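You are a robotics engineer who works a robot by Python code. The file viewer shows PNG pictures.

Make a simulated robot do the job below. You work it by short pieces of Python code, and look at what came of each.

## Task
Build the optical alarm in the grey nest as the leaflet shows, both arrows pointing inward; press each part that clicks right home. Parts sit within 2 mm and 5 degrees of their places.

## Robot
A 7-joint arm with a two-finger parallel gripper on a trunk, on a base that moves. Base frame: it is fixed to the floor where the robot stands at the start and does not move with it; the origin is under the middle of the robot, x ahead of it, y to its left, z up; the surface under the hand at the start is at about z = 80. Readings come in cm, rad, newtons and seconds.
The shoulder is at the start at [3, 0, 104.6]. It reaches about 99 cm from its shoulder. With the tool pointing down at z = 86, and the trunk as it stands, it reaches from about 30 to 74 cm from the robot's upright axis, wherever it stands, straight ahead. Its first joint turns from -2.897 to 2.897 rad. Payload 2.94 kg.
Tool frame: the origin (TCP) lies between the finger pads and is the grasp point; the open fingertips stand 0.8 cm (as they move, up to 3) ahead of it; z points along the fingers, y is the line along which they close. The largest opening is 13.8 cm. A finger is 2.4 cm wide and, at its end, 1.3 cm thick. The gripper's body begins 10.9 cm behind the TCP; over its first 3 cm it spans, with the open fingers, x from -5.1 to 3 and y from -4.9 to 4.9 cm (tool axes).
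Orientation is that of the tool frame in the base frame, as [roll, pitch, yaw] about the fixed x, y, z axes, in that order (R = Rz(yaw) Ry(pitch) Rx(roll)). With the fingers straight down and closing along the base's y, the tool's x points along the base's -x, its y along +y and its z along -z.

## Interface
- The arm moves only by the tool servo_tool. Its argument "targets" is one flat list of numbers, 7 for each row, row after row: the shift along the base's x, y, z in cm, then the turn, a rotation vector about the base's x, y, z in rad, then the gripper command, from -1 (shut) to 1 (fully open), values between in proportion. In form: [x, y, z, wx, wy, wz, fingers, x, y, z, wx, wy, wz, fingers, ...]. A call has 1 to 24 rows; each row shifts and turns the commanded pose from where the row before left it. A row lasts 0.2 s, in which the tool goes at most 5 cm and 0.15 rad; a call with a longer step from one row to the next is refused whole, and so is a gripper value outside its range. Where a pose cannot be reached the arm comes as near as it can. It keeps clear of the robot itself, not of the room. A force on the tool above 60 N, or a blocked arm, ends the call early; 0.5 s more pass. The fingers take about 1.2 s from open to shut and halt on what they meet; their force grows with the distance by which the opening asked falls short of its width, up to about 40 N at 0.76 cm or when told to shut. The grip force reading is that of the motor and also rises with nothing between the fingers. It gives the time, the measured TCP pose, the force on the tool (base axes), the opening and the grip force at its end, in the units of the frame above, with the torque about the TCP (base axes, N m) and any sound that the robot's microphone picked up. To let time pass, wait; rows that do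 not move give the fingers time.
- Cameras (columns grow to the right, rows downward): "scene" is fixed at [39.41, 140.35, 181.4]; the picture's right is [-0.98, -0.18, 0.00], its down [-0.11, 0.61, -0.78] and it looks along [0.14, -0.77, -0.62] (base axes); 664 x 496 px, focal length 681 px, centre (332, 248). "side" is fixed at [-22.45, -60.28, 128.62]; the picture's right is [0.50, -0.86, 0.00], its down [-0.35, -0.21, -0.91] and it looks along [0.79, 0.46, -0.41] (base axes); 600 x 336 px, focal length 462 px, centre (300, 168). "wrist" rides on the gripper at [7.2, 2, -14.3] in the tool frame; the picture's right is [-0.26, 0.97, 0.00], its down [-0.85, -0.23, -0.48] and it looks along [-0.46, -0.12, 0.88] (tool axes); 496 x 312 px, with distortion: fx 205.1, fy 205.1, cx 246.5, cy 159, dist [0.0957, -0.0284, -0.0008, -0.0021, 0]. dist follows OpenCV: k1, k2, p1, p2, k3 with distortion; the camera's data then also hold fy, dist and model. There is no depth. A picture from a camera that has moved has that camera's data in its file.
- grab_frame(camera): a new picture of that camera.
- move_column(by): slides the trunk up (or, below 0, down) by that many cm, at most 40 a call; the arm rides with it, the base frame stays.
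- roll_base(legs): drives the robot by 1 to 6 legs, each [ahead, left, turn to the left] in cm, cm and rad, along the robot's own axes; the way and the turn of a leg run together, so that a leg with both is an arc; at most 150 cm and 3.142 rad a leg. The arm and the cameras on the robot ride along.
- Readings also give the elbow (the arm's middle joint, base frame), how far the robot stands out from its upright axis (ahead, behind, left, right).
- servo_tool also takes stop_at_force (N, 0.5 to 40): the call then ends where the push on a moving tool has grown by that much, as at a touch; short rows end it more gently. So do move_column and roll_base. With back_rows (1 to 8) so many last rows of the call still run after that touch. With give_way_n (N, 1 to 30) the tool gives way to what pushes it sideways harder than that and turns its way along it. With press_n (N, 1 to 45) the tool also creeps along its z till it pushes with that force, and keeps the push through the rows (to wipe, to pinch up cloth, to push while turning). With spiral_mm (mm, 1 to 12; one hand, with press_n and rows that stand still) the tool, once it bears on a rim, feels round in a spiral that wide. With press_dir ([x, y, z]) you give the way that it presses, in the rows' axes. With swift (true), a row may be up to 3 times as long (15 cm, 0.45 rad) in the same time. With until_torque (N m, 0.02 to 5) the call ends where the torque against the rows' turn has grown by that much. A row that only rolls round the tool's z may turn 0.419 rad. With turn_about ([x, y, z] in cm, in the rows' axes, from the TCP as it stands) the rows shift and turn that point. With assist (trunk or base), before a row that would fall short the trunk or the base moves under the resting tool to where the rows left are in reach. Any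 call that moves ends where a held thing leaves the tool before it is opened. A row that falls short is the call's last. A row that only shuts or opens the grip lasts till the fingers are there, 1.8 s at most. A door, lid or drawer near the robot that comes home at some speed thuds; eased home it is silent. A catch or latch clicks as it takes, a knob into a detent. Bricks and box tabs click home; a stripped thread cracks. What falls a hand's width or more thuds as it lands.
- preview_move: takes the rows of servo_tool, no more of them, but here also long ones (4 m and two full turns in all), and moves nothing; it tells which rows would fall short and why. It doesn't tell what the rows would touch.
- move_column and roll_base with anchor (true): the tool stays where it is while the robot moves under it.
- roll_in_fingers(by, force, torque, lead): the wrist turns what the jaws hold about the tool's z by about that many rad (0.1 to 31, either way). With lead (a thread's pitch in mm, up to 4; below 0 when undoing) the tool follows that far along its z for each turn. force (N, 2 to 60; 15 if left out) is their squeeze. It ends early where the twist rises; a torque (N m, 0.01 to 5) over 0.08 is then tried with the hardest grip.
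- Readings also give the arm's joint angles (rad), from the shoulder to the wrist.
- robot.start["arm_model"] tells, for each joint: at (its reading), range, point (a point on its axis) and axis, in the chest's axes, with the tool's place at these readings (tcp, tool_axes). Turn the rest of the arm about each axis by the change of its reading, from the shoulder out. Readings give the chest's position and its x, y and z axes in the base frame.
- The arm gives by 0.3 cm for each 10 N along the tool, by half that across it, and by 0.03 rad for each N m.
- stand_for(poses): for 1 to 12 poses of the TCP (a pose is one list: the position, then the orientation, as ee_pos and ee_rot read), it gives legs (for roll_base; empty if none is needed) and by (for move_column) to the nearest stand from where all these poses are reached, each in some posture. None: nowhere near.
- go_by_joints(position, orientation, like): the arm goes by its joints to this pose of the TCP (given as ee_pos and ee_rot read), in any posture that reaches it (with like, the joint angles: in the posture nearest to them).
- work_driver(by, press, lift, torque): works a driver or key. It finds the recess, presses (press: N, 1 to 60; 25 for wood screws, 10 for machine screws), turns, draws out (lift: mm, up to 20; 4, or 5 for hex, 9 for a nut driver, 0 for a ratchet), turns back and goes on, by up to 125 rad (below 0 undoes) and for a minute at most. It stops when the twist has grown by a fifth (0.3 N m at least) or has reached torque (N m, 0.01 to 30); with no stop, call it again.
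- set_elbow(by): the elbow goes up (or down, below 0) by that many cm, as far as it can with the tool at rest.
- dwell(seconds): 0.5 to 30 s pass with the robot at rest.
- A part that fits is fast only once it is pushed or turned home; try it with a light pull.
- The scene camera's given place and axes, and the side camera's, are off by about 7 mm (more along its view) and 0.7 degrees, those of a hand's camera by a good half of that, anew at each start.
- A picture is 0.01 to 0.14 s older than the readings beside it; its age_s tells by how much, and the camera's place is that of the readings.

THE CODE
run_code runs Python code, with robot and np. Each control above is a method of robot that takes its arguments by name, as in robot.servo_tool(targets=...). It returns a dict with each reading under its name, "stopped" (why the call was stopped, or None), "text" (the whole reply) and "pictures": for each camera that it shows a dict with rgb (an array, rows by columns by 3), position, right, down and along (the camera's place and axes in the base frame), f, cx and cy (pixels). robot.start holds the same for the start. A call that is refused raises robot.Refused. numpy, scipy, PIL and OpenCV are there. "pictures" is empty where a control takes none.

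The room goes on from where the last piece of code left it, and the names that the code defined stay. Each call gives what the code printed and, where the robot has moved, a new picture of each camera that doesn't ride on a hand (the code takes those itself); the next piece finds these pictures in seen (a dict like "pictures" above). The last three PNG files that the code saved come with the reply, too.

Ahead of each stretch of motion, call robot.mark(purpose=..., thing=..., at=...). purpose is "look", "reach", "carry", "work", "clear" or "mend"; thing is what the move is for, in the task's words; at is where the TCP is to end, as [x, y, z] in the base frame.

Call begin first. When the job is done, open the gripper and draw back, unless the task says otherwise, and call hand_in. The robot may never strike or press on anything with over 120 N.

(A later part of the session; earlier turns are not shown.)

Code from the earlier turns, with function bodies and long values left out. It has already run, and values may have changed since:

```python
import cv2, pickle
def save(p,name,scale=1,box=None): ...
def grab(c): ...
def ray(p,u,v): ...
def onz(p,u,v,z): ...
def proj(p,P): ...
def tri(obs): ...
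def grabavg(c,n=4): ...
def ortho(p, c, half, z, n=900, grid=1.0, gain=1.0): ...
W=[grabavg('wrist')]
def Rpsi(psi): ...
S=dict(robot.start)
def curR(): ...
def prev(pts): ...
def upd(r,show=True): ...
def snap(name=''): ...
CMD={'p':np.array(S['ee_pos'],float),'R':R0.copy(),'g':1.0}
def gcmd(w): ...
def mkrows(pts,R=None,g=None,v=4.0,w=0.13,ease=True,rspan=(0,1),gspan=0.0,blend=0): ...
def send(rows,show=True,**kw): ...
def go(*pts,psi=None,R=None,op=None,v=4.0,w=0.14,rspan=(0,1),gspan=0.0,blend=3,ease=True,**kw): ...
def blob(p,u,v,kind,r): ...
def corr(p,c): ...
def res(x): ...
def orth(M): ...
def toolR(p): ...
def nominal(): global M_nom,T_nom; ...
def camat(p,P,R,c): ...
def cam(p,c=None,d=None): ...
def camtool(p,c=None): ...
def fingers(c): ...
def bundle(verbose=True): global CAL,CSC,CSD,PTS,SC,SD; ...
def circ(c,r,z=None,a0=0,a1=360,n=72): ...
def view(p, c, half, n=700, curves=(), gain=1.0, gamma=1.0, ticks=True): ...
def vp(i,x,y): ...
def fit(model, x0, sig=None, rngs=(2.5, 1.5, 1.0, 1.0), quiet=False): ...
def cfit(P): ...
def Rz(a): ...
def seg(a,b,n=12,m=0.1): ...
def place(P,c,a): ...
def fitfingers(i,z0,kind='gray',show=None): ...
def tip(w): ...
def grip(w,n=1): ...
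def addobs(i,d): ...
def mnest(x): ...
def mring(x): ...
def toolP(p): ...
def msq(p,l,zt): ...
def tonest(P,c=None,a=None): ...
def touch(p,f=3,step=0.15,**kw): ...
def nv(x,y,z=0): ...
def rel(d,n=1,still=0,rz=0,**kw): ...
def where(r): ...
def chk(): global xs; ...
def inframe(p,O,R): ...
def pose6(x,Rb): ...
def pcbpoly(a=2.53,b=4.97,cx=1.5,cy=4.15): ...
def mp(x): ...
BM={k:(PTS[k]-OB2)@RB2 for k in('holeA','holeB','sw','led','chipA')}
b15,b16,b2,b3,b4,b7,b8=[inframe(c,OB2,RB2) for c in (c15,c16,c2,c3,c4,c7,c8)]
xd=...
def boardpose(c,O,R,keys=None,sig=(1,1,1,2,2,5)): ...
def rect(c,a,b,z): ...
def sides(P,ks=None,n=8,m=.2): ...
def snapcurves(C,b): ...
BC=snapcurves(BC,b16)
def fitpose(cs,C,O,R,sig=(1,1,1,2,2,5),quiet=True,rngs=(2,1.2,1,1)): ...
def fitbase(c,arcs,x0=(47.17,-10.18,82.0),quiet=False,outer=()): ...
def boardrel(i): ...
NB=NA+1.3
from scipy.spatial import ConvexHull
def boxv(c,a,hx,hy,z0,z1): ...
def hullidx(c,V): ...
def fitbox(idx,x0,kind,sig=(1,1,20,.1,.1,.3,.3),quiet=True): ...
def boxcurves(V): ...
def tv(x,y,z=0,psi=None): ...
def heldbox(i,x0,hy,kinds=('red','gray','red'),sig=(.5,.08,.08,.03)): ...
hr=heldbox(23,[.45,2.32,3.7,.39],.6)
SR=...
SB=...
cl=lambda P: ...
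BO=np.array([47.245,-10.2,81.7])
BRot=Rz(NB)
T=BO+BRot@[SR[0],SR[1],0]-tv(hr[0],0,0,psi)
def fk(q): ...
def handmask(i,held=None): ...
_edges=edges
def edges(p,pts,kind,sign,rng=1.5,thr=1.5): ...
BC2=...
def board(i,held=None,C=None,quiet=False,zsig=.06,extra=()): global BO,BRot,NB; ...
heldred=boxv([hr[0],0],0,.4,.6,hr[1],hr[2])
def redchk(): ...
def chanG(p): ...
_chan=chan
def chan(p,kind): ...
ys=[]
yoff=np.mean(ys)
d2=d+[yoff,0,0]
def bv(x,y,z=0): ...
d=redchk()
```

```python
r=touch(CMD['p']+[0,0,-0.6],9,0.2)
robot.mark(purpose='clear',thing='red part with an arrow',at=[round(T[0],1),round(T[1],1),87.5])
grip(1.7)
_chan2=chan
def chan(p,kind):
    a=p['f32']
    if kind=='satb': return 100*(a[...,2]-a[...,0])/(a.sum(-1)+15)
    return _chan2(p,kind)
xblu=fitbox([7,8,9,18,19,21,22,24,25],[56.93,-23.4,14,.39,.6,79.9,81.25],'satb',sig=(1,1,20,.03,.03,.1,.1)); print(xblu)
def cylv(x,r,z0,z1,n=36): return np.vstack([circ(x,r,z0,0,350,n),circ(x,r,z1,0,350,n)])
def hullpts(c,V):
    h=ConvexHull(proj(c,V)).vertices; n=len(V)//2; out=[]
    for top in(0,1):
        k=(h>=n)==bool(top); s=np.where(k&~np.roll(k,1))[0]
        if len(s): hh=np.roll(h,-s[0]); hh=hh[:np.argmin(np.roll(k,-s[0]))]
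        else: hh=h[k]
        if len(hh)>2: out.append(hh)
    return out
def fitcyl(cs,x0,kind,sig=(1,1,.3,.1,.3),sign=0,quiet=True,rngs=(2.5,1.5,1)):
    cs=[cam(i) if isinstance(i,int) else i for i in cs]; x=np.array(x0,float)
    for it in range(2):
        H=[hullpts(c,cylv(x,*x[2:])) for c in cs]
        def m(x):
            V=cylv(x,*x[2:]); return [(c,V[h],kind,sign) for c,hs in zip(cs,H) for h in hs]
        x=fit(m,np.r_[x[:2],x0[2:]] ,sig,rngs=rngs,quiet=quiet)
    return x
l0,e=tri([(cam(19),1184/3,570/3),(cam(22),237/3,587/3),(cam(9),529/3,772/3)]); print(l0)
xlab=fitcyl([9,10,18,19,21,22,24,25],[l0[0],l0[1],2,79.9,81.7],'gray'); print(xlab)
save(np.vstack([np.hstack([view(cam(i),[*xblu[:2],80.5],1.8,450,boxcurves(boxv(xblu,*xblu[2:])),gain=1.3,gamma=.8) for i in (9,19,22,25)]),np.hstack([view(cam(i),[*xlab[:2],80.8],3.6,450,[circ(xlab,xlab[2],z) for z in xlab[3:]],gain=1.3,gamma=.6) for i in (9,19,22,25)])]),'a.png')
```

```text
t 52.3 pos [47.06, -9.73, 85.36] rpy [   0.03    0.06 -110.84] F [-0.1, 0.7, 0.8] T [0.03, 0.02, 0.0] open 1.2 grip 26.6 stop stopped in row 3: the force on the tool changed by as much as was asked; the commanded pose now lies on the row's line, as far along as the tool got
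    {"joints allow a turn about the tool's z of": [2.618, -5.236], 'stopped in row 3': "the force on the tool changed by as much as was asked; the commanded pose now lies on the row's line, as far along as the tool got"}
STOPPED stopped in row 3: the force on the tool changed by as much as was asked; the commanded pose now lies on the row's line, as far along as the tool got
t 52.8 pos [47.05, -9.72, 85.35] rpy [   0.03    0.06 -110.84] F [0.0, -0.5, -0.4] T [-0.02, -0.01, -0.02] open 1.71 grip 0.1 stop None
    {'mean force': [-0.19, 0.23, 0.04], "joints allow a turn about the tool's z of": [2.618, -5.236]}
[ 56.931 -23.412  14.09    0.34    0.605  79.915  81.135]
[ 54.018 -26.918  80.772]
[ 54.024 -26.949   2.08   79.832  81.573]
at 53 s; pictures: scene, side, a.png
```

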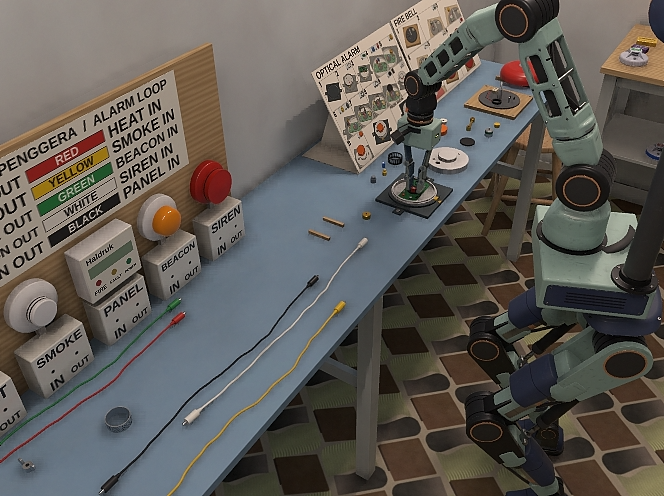

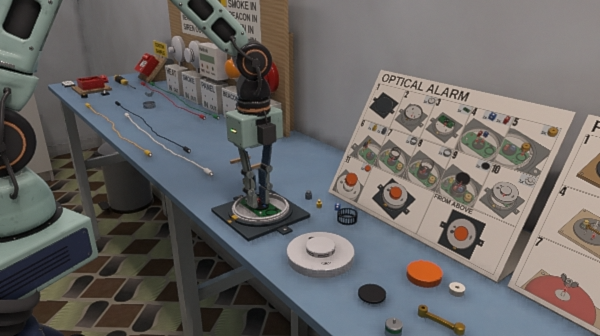

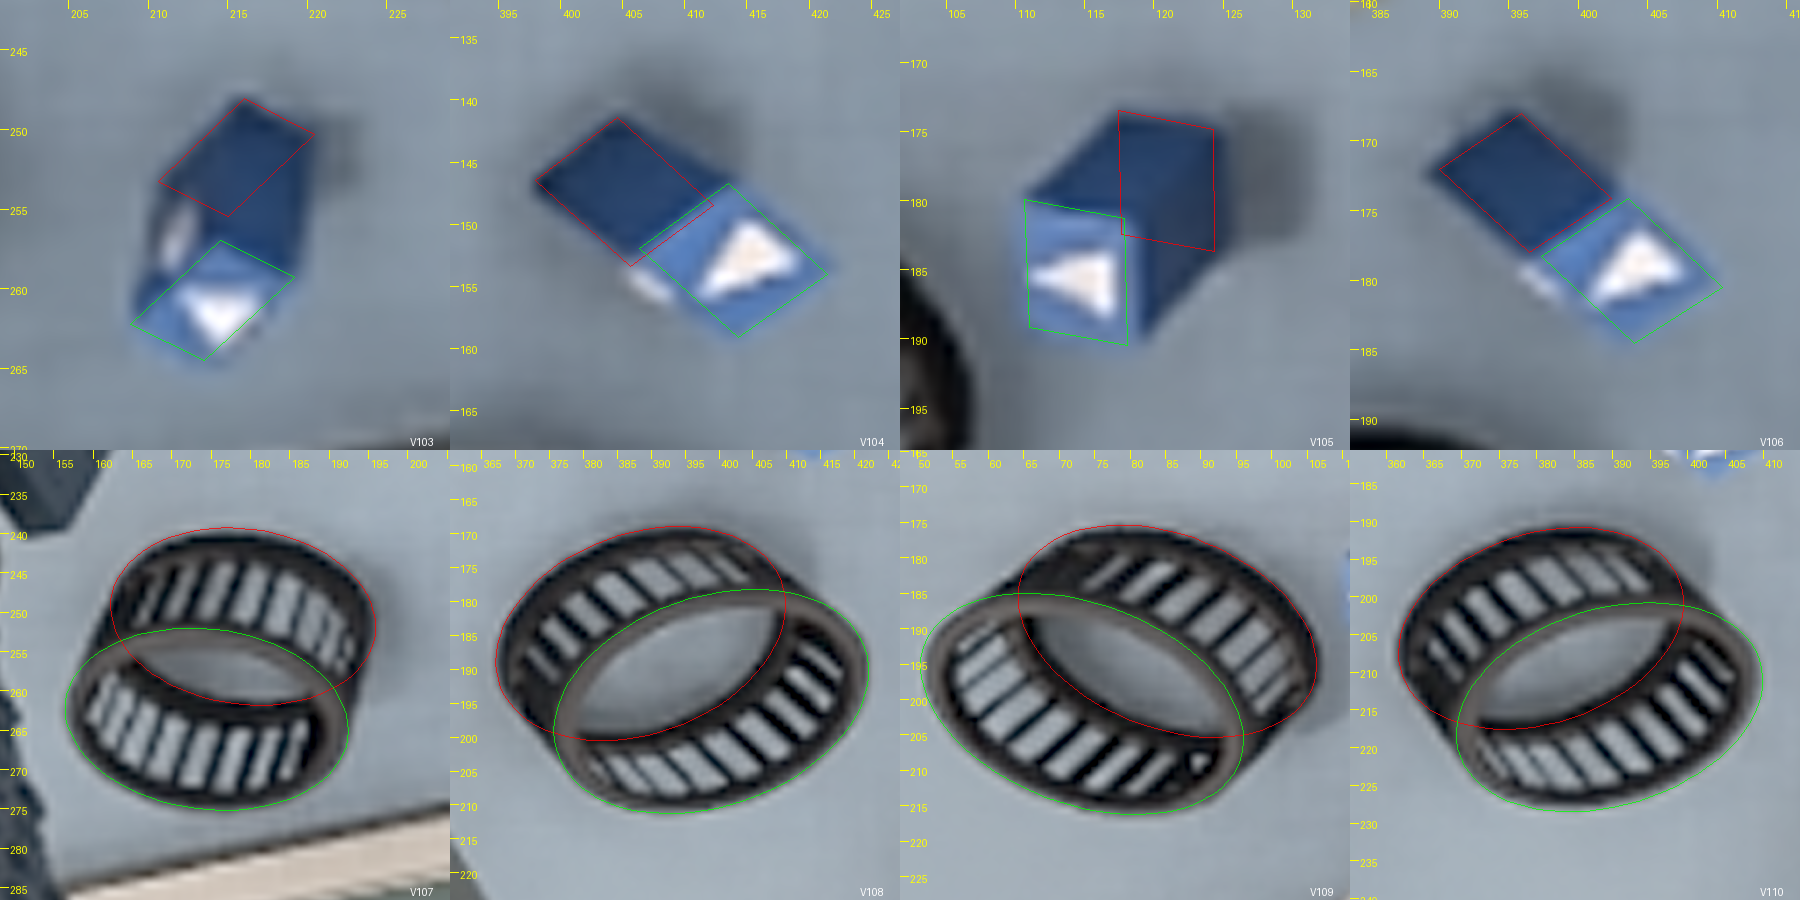

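```python
c19,c22=cam(19),cam(22)
print([onz(c19,u/3,v/3,79.85) for u,v in[(1403,160),(1296,790)]],[onz(c22,u/3,v/3,79.85) for u,v in[(577,503),(10,905)]])
psi=14.1-90
G=np.r_[xblu[:2],83.55]-tv(.58,-.06,0,psi)
robot.mark(purpose='reach',thing='blue part with an arrow',at=G.round(1).tolist())
H=G+tv(.5,0,0,psi)+[0,0,1.9]
go(CMD['p']+[0,0,2.6],H+[0,0,2.3],H,psi=psi,v=3,blend=1.3,rspan=(.12,.9))
p=snap('blue hover'); save(p,'a.png',3); i=len(W)-1
W[i]['mask']=handmask(i); c=cam(i)
xb_=fitbox([i],xblu,'satb',sig=(1,1,1,.01,.01,.01,.01)); print(xb_,'in tool',(np.r_[xb_[:2],xb_[6]]-c['P'])@c['R'])
save(view(c,[*xblu[:2],81],4,1000,boxcurves(boxv(xb_,*xb_[2:])),gain=1.3,gamma=.8),'b.png')
```

```text
[array([ 63.258, -18.15 ,  79.85 ]), array([ 53.655, -42.077,  79.85 ])] [array([ 63.113, -18.429,  79.85 ]), array([ 47.283, -54.658,  79.85 ])]
t 55.0 pos [57.03, -23.45, 85.34] rpy [ -0.32   0.06 -75.84] F [0.4, -0.6, -0.6] T [0.0, -0.02, -0.01] open 1.71 grip 0.0 stop None
    {"joints allow a turn about the tool's z of": [2.793, -4.189]}
   err [ 0.021  0.025 -0.11 ]
snap 27 blue hover cam in tool [  7.361   1.949 -14.334] [-0.458 -0.123  0.88 ] [-0.261  0.965 -0.001]
[ 56.834 -23.41   15.722   0.36    0.591  79.918  81.132] in tool [ 0.079 -0.156  4.205]
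at 55 s; pictures: scene, side, a.png, b.png
```

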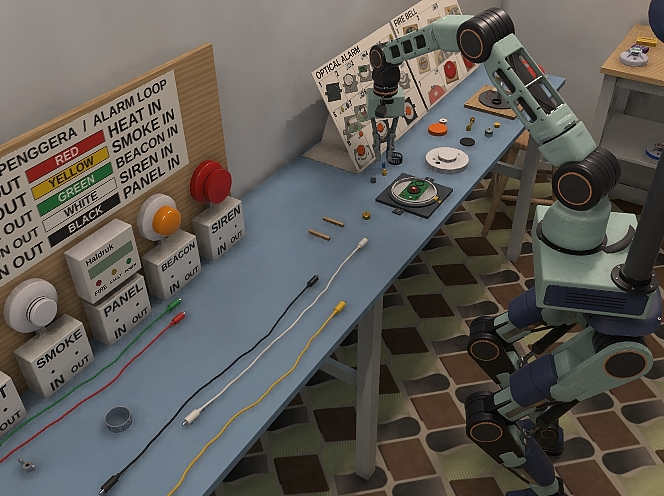

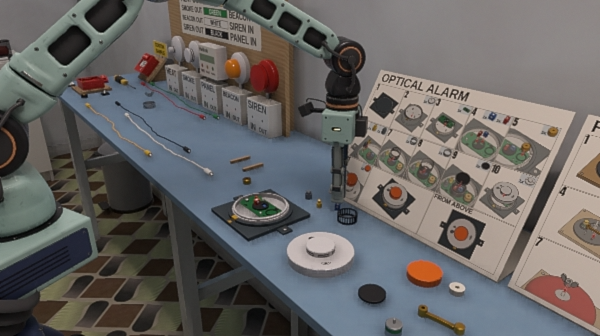

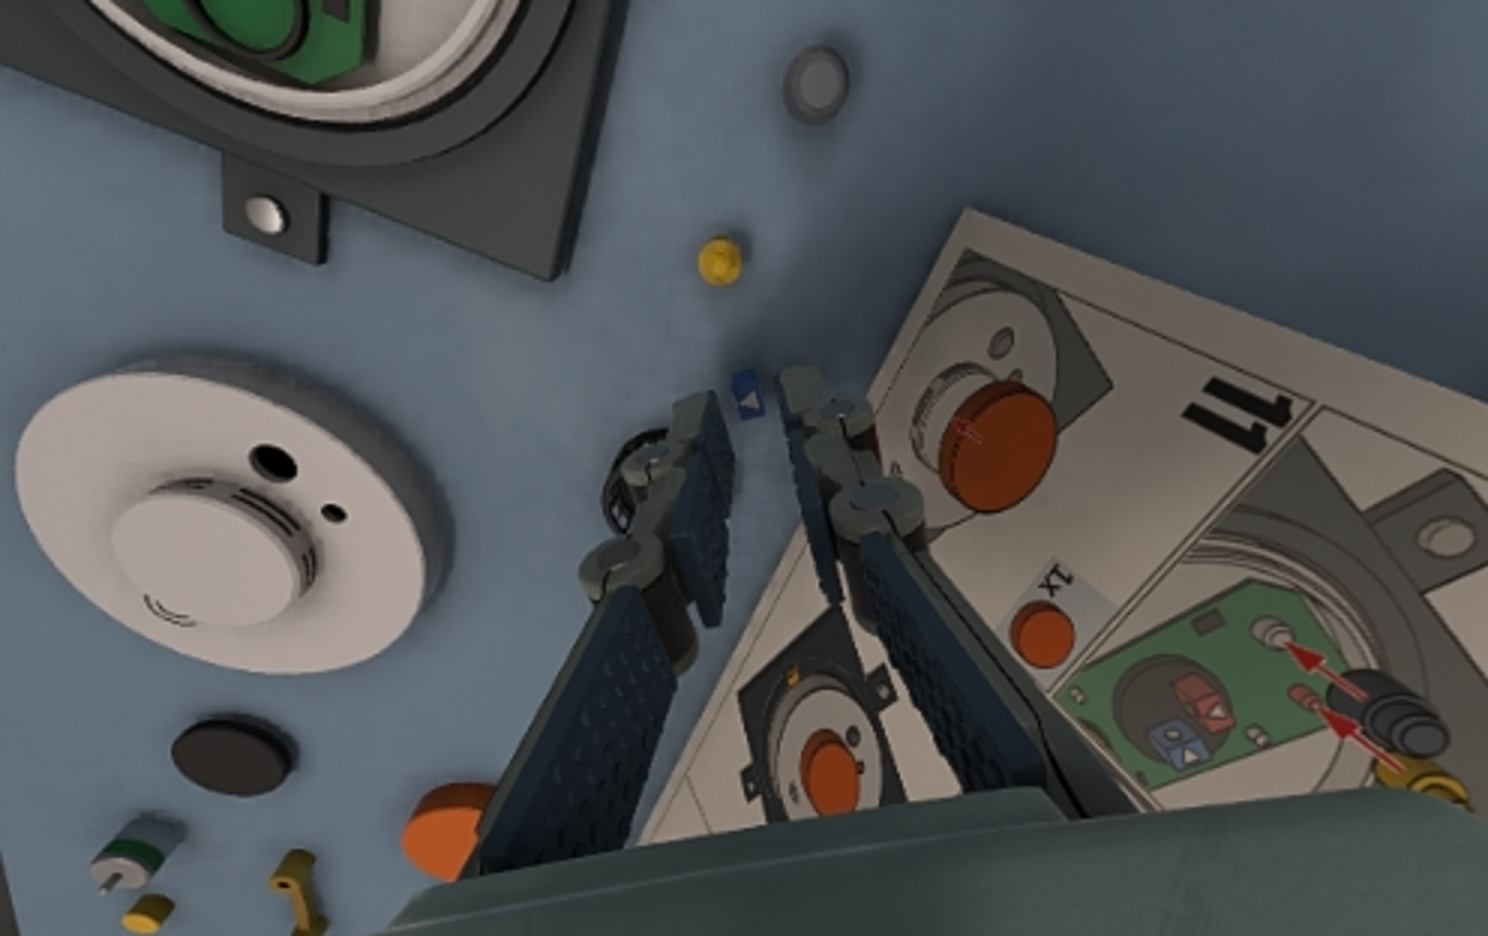

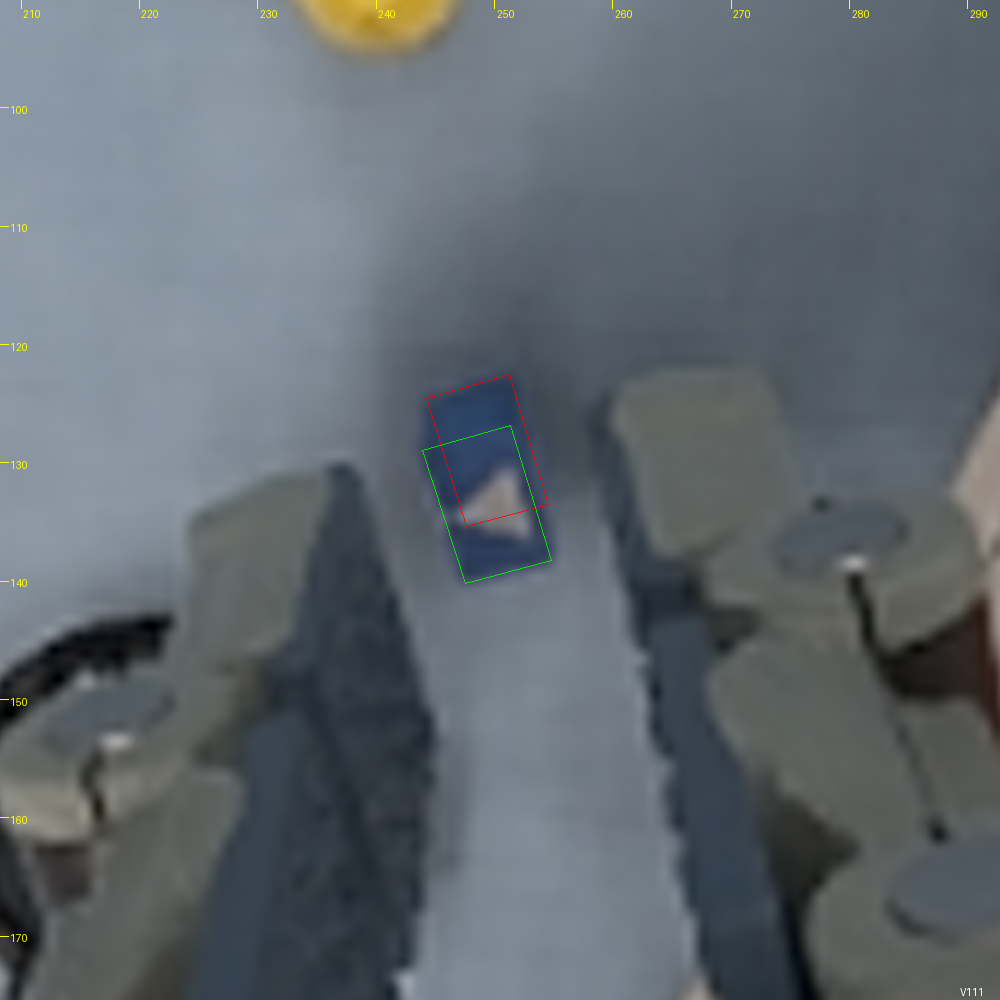

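```python
A=CMD['p']+tv(0,-.05,1.0); B=CMD['p']+tv(-.48,-.08,1.8)
go(A,B,psi=-75.2,op=1.38,v=.8,blend=.3)
p=snap('blue pre'); i=len(W)-1; W[i]['mask']=handmask(i); c=cam(i)
print('in tool',(np.r_[xb_[:2],xb_[6]]-c['P'])@c['R'])
v1=view(c,[*xblu[:2],81],2.5,800,gain=1.5,gamma=.8)
grip(0.1)
p=snap('blue gripped'); i=len(W)-1; c=cam(i)
save(np.hstack([v1,view(c,[*xblu[:2],81],2.5,800,gain=1.5,gamma=.8)]),'b.png')
```

```text
t 56.1 pos [57.08, -23.9, 83.5] rpy [ -0.21   0.   -75.38] F [-0.4, -0.1, -0.9] T [0.03, -0.01, -0.02] open 1.4 grip 0.1 stop None
    {"joints allow a turn about the tool's z of": [2.967, -4.189]}
   err [ 0.032  0.06  -0.15 ]
snap 28 blue pre cam in tool [  7.319   1.961 -14.327] [-0.459 -0.125  0.88 ] [-0.261  0.965  0.001]
in tool [ 0.538 -0.107  2.364]
t 56.9 pos [57.08, -23.89, 83.49] rpy [ -0.15   0.   -74.98] F [-0.5, -0.1, 0.4] T [0.0, 0.0, 0.04] open 0.8 grip 39.6 stop None
    {'mean force': [0.33, -0.02, 0.06], "joints allow a turn about the tool's z of": [2.967, -4.189]}
snap 29 blue gripped cam in tool [  7.238   1.967 -14.365] [-0.46  -0.126  0.879] [-0.26   0.966  0.002]
at 57 s; pictures: scene, side, b.png
```

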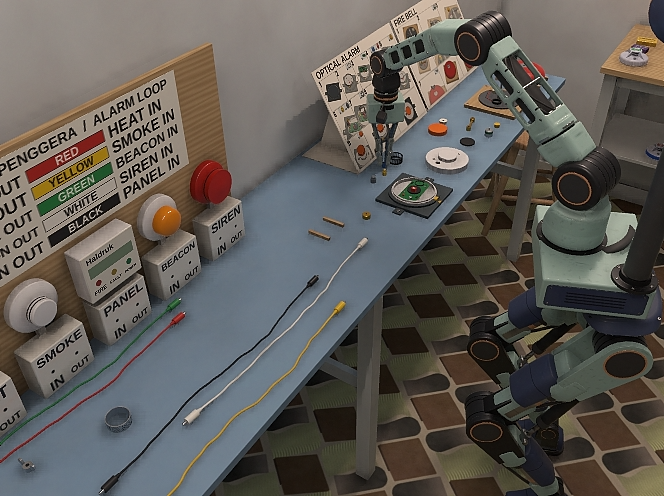

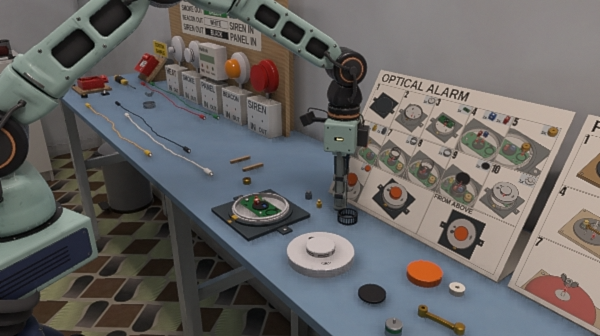

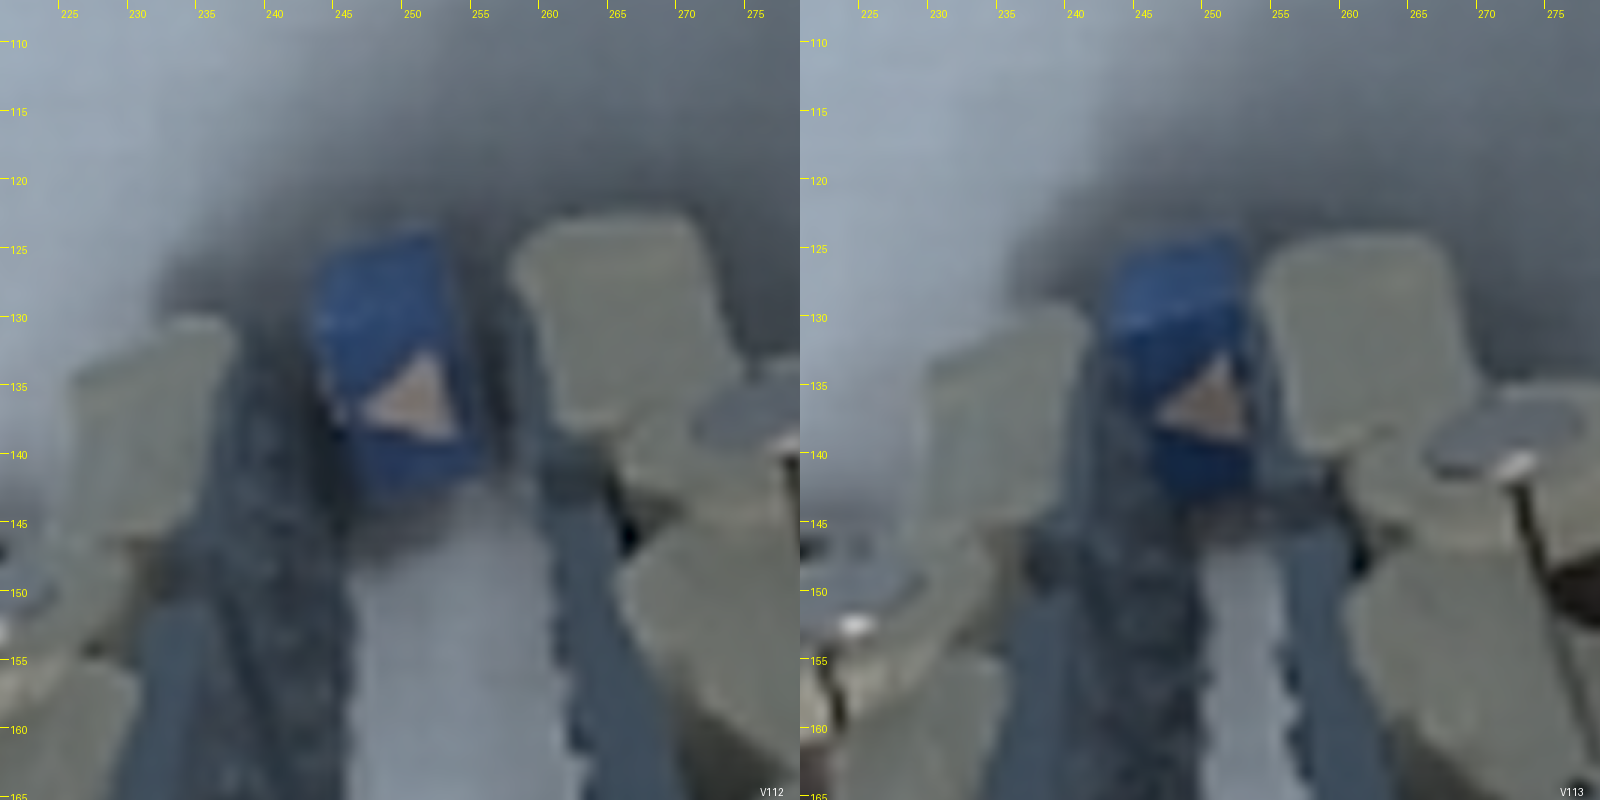

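```python
hb=heldbox(29,[.55,2.33,3.62,.595],.38,kinds=('satb','gray','satb'),sig=(.5,.06,.03,.01))
q=camtool(W[29]); print(onz(q,*blob(q,250.5,136.5,'R',4.5),hb[1]))
psi=NB-90
T=BO+BRot@[SB[0],SB[1],0]-tv(hb[0],0,0,psi); T[2]=86.25
robot.mark(purpose='carry',thing='blue part with an arrow',at=[round(T[0],1),round(T[1],1),85.3])
go(CMD['p']+tv(.3,0,-4.2),T+[0,0,1.6],T,psi=psi,v=3,blend=1.3,rspan=(.15,.9))
p=snap('blue over socket'); save(p,'a.png',5,(150,20,350,200))
heldblu=boxv([hb[0],0],0,.6,.4,hb[1],hb[2]); REDV=boxv(SR,0,.62,.45,0,1.4)
def bluchk():
    i=len(W)-1; h=heldbox(i,hb,.38,kinds=('satb','gray','satb'),sig=(.5,.02,.02,.01))
    b,P,R=board(i,heldblu,quiet=True,extra=[REDV])
    d=P+R@[hb[0],0,hb[2]]-[SB[0],SB[1],xd[2]]; print('part bottom - socket mouth',d,'yaw',np.degrees(np.arctan2(R[1,1],R[0,1])))
    save(np.hstack([view(b,[0,1.5,0],4,800,[P for P,k in BC2],gain=1.6,gamma=.7),view(b,[SB[0],SB[1],.4],2,800,[cl(rect(SB,SB[2],SB[3],xd[2]))]+boxcurves(heldblu@R.T+P),gain=1.6,gamma=.7)]),'b.png')
    return d
d=bluchk()
```

```text
fit [0.529 2.314 3.623 0.598] [(8, 0.07, 0.16), (8, 0.01, 0.1), (8, -0.1, 0.35)]
[0.541 0.073 2.314]
t 59.2 pos [47.56, -11.17, 86.09] rpy [  -0.15    0.23 -111.47] F [0.3, 0.2, -0.5] T [-0.03, -0.07, 0.05] open 0.8 grip 39.7 stop None
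    {"joints allow a turn about the tool's z of": [2.618, -5.236]}
   err [ 0.149  0.215 -0.16 ]
snap 30 blue over socket cam in tool [  7.123   1.944 -14.357] [-0.46  -0.124  0.879] [-0.262  0.965 -0.001]
fit [0.64  2.226 3.656 0.606] [(8, 0.19, 0.14), (6, -0.54, 0.54), (8, -0.01, 0.12)]
board [ 47.26  -10.059  81.629] -21.57
part bottom - socket mouth [0.026 0.075 0.421] yaw 0.10022824239040665
at 59 s; pictures: scene, side, a.png, b.png
```

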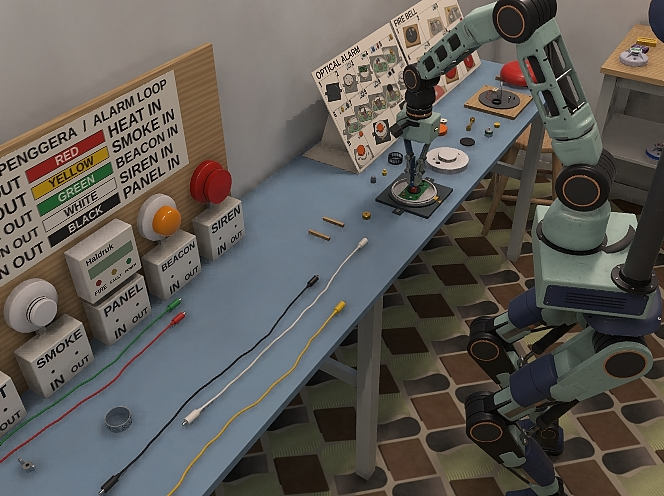

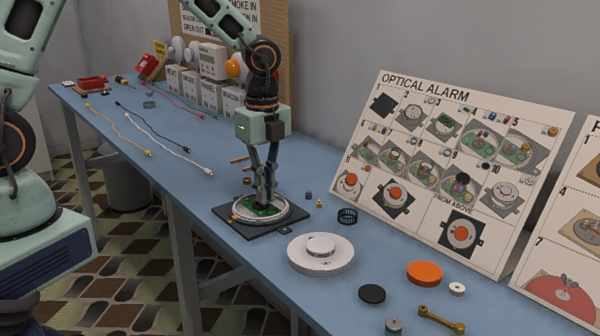

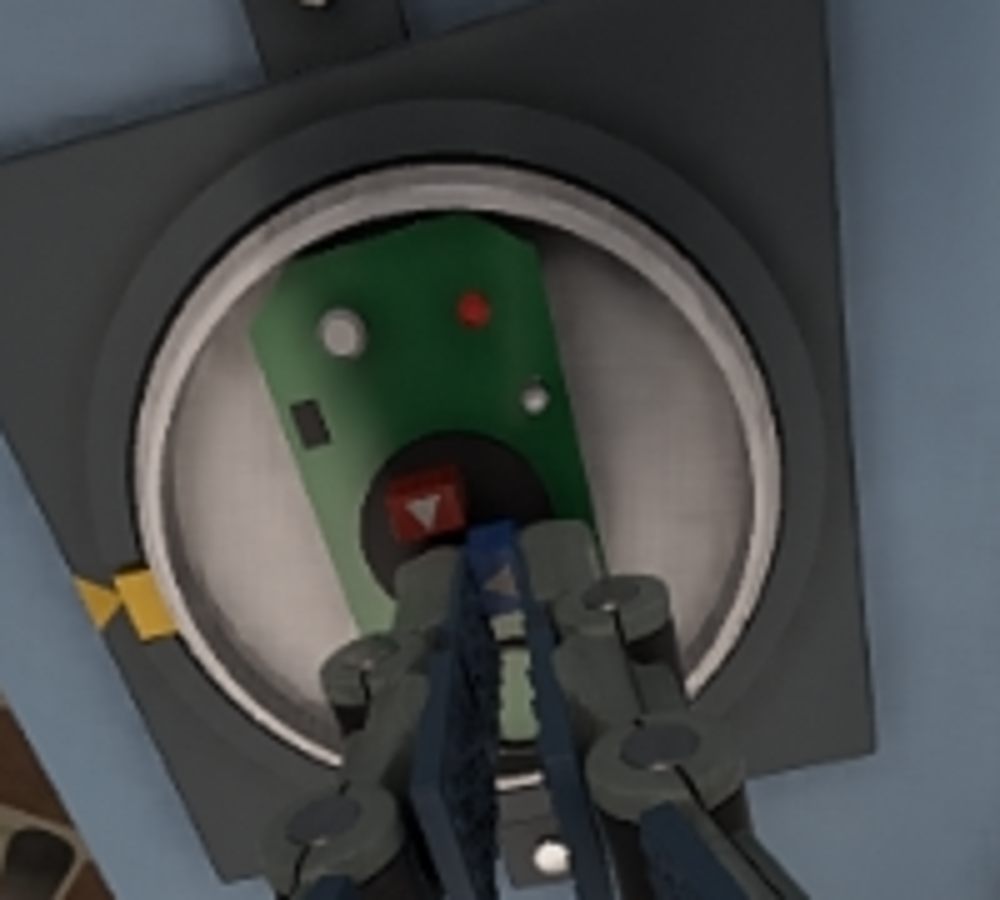

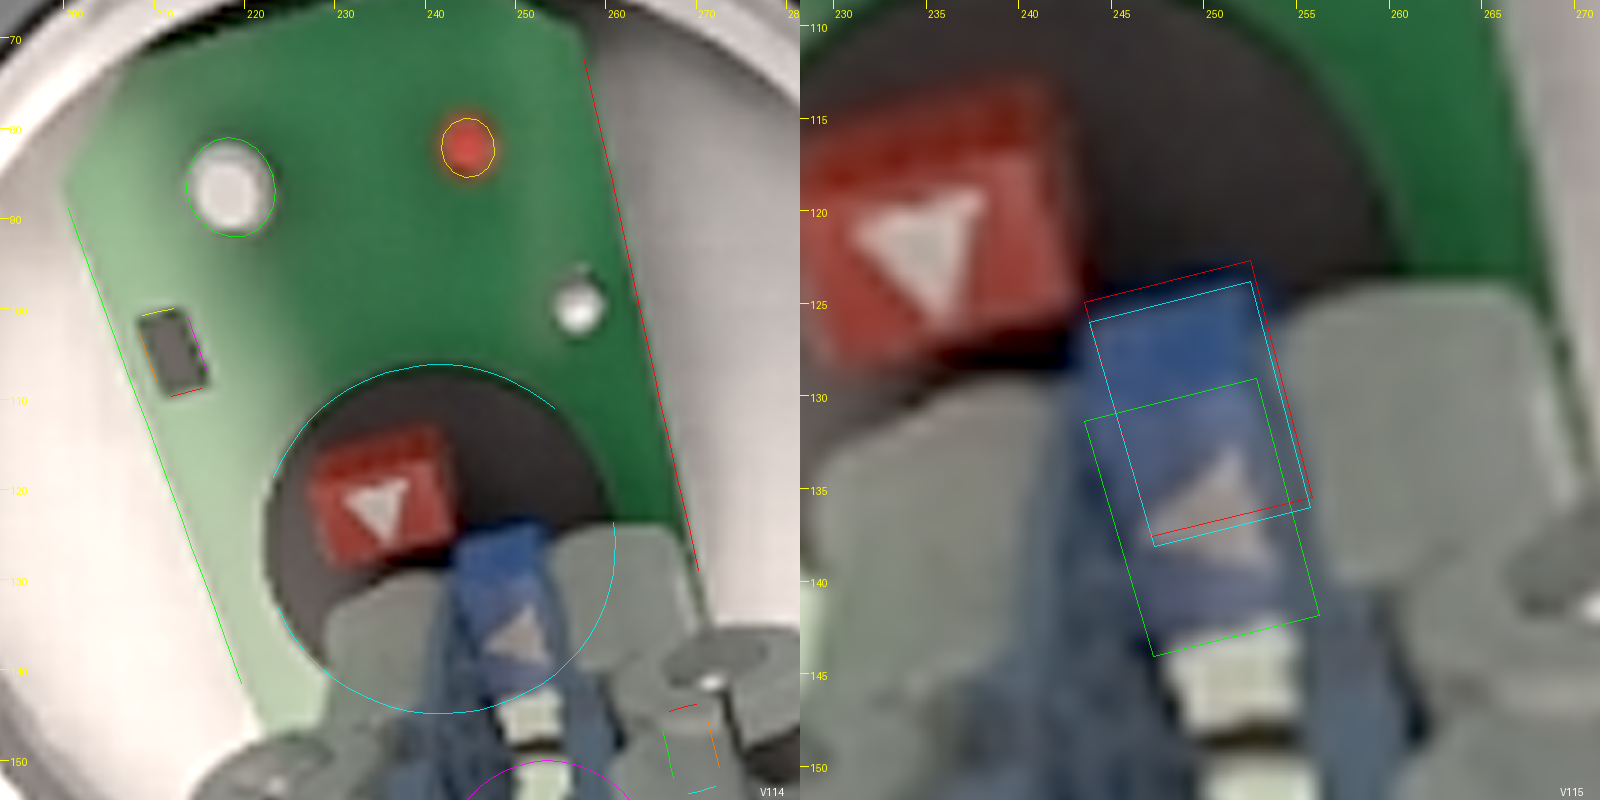

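```python
r=touch(CMD['p']+bv(-.02,-.09,-0.27),3,0.14)
p=snap('blue lower'); d=bluchk()
if abs(d[0])<.04 and abs(d[1]+.015)<.04:
    robot.mark(purpose='work',thing='blue part with an arrow',at=[round(T[0],1),round(T[1],1),85.3])
    r=touch(CMD['p']+[0,0,-1.0],4,0.1)
    p=snap('blue in'); d=bluchk()
```

```text
t 60.1 pos [47.4, -11.39, 85.88] rpy [  -0.15    0.23 -111.36] F [0.2, -0.1, 0.0] T [0.02, 0.02, 0.01] open 0.8 grip 40.0 stop None
    {"joints allow a turn about the tool's z of": [2.618, -5.236]}
   err [ 0.041  0.071 -0.1  ]
snap 31 blue lower cam in tool [  7.357   1.961 -14.356] [-0.462 -0.124  0.878] [-0.262  0.965 -0.002]
fit [0.568 2.315 3.623 0.585] [(8, -0.2, 0.38), (8, 0.01, 0.19)]
board [ 47.209 -10.105  81.644] -21.48
part bottom - socket mouth [-0.011 -0.1    0.196] yaw 0.12569973064089315
at 60 s; pictures: scene, side, b.png
```

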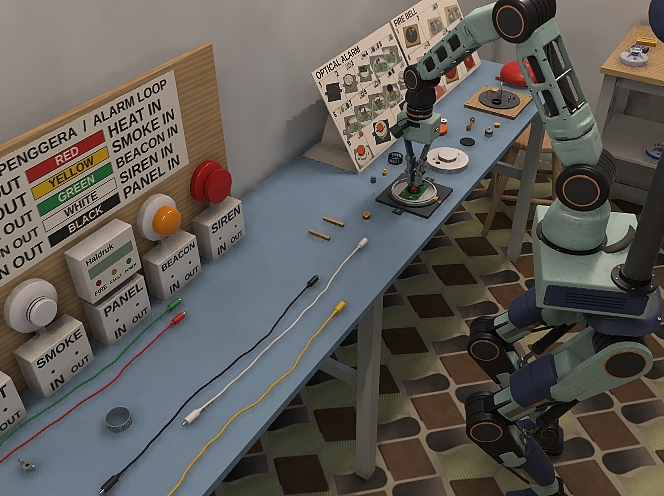

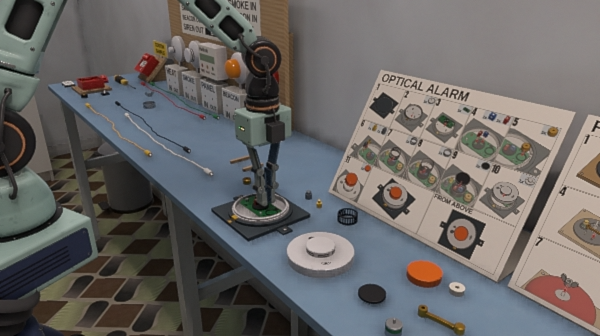

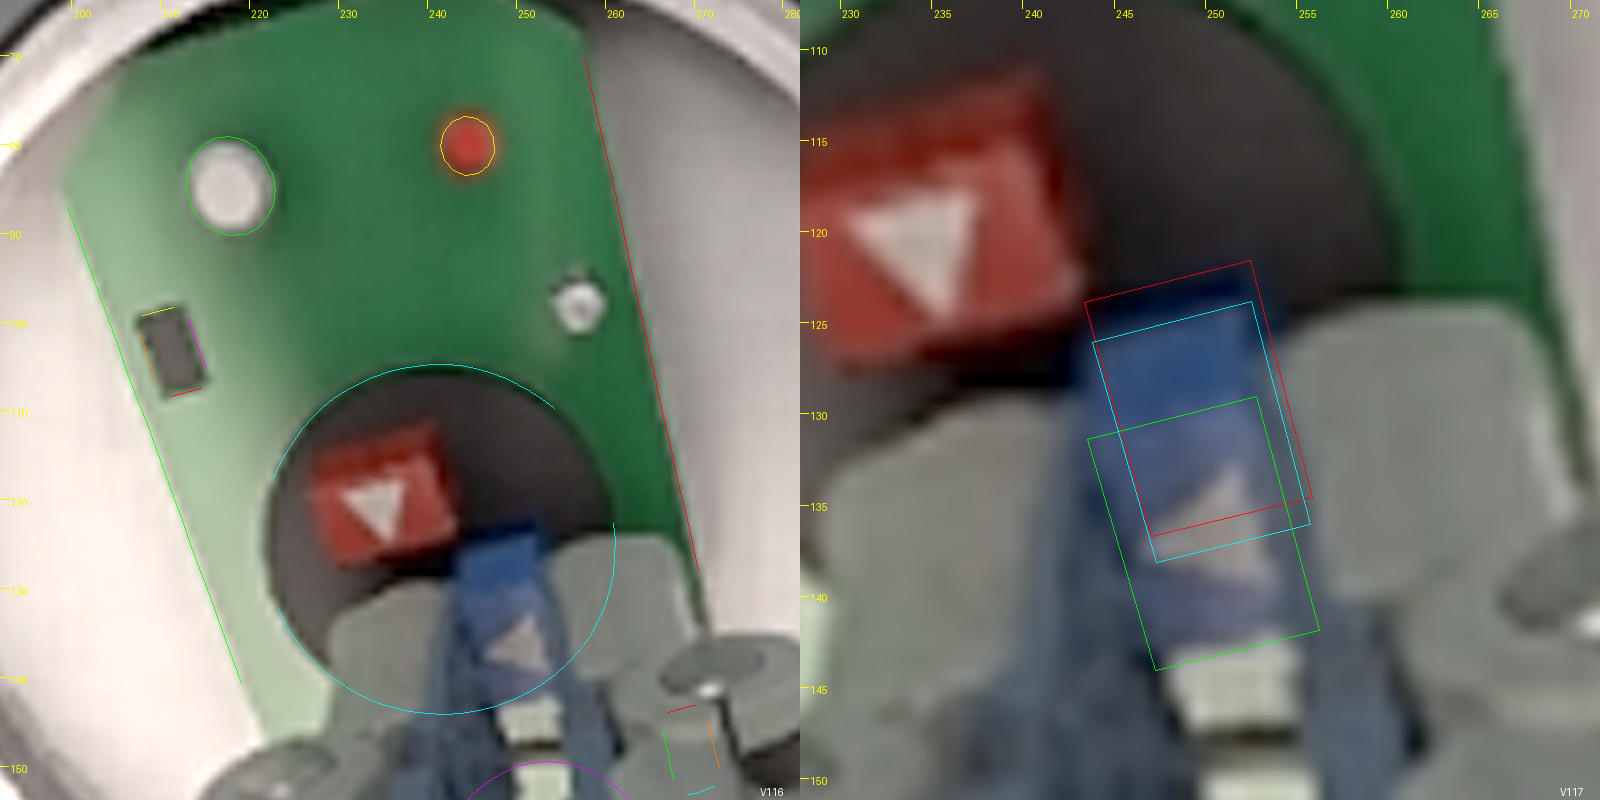

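```python
r=touch(CMD['p']+bv(0.005,.055,-0.1),3,0.14)
p=snap('blue lower'); d=bluchk()
if abs(d[0])<.045 and abs(d[1]+.015)<.045:
    robot.mark(purpose='work',thing='blue part with an arrow',at=[round(T[0],1),round(T[1],1),85.3])
    r=touch(CMD['p']+[0,0,-1.0],4,0.1)
    p=snap('blue in'); d=bluchk()
```

```text
t 60.6 pos [47.37, -11.4, 85.67] rpy [  -0.15    0.23 -111.36] F [-0.2, 0.0, 0.2] T [0.0, 0.0, 0.02] open 0.8 grip 39.7 stop None
    {"joints allow a turn about the tool's z of": [2.618, -5.236]}
   err [-0.014  0.012 -0.21 ]
snap 32 blue lower cam in tool [  7.343   2.063 -14.426] [-0.46  -0.125  0.879] [-0.264  0.965 -0.001]
fit [0.569 2.315 3.623 0.58 ] [(8, -0.16, 0.37), (8, 0.08, 0.15)]
board [ 47.187 -10.143  81.546] -21.39
part bottom - socket mouth [-0.018 -0.079  0.092] yaw 0.0315837783620203
at 61 s; pictures: scene, side, b.png
```

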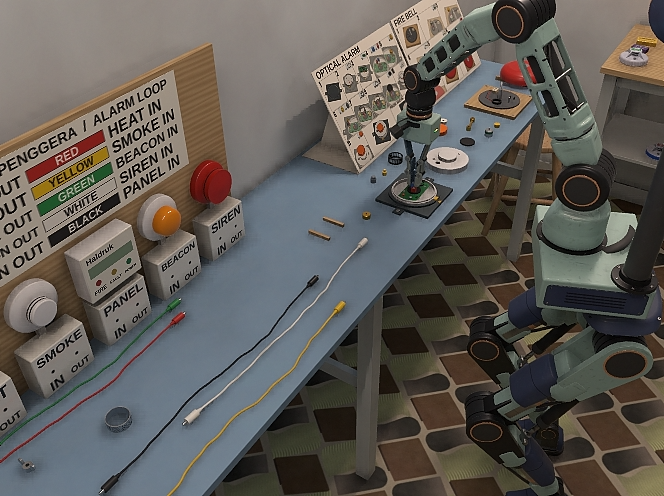

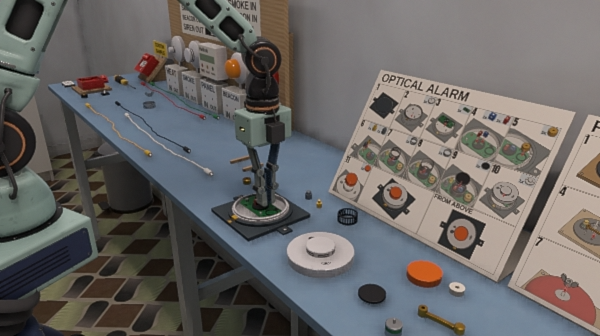

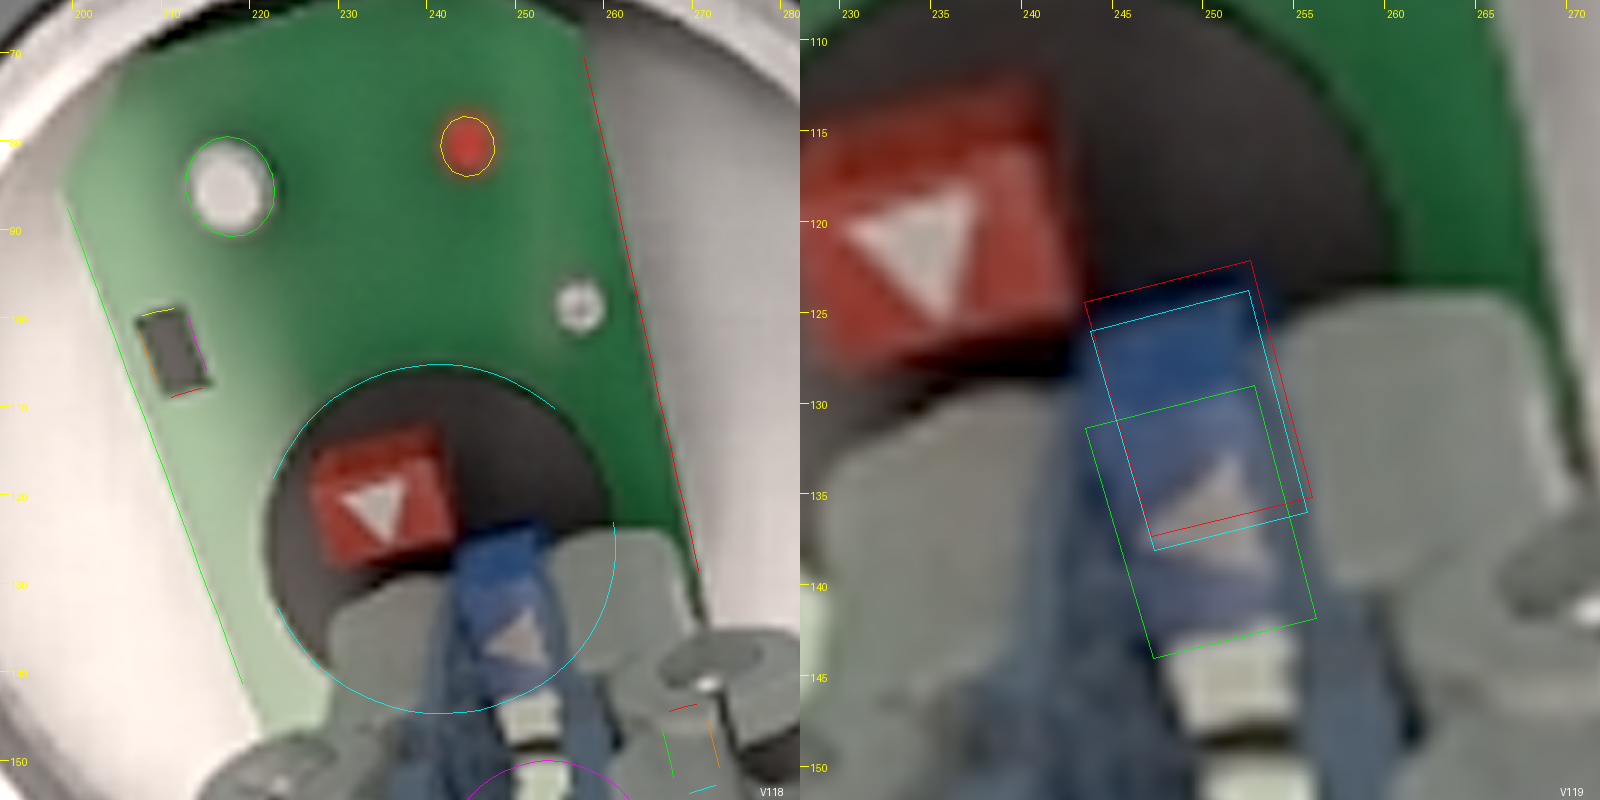

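```python
robot.mark(purpose='work',thing='blue part with an arrow',at=[round(T[0],1),round(T[1],1),85.3])
g=CMD['g']
r=send([list(bv(.01,.06,-.02))+[0,0,0,g]]+[[0,0,-.1,0,0,0,g]]*10,stop_at_force=4); CMD['p']=np.array(S['ee_pos'])
p=snap('blue in'); d=bluchk()
```

```text
t 62.7 pos [47.47, -11.31, 85.39] rpy [  -0.26    0.23 -111.36] F [0.5, -0.6, 1.4] T [0.0, 0.0, -0.03] open 0.8 grip 39.7 stop stopped in row 8: the force on the tool changed by as much as was asked; the commanded pose now lies on the row's line, as far along as the tool got
    {"joints allow a turn about the tool's z of": [2.618, -5.236], 'heard': 'snap', 'stopped in row 8': "the force on the tool changed by as much as was asked; the commanded pose now lies on the row's line, as far along as the tool got"}
snap 33 blue in cam in tool [  7.31    1.758 -14.339] [-0.461 -0.124  0.879] [-0.263  0.965 -0.002]
fit [0.529 2.287 3.641 0.627] [(8, 0.11, 0.12), (8, -0.03, 0.13), (8, -0.04, 0.21)]
board [ 47.197 -10.089  81.649] -21.43
part bottom - socket mouth [ 0.01  -0.017 -0.302] yaw 0.07250665502770462
at 63 s; pictures: scene, side, b.png
```

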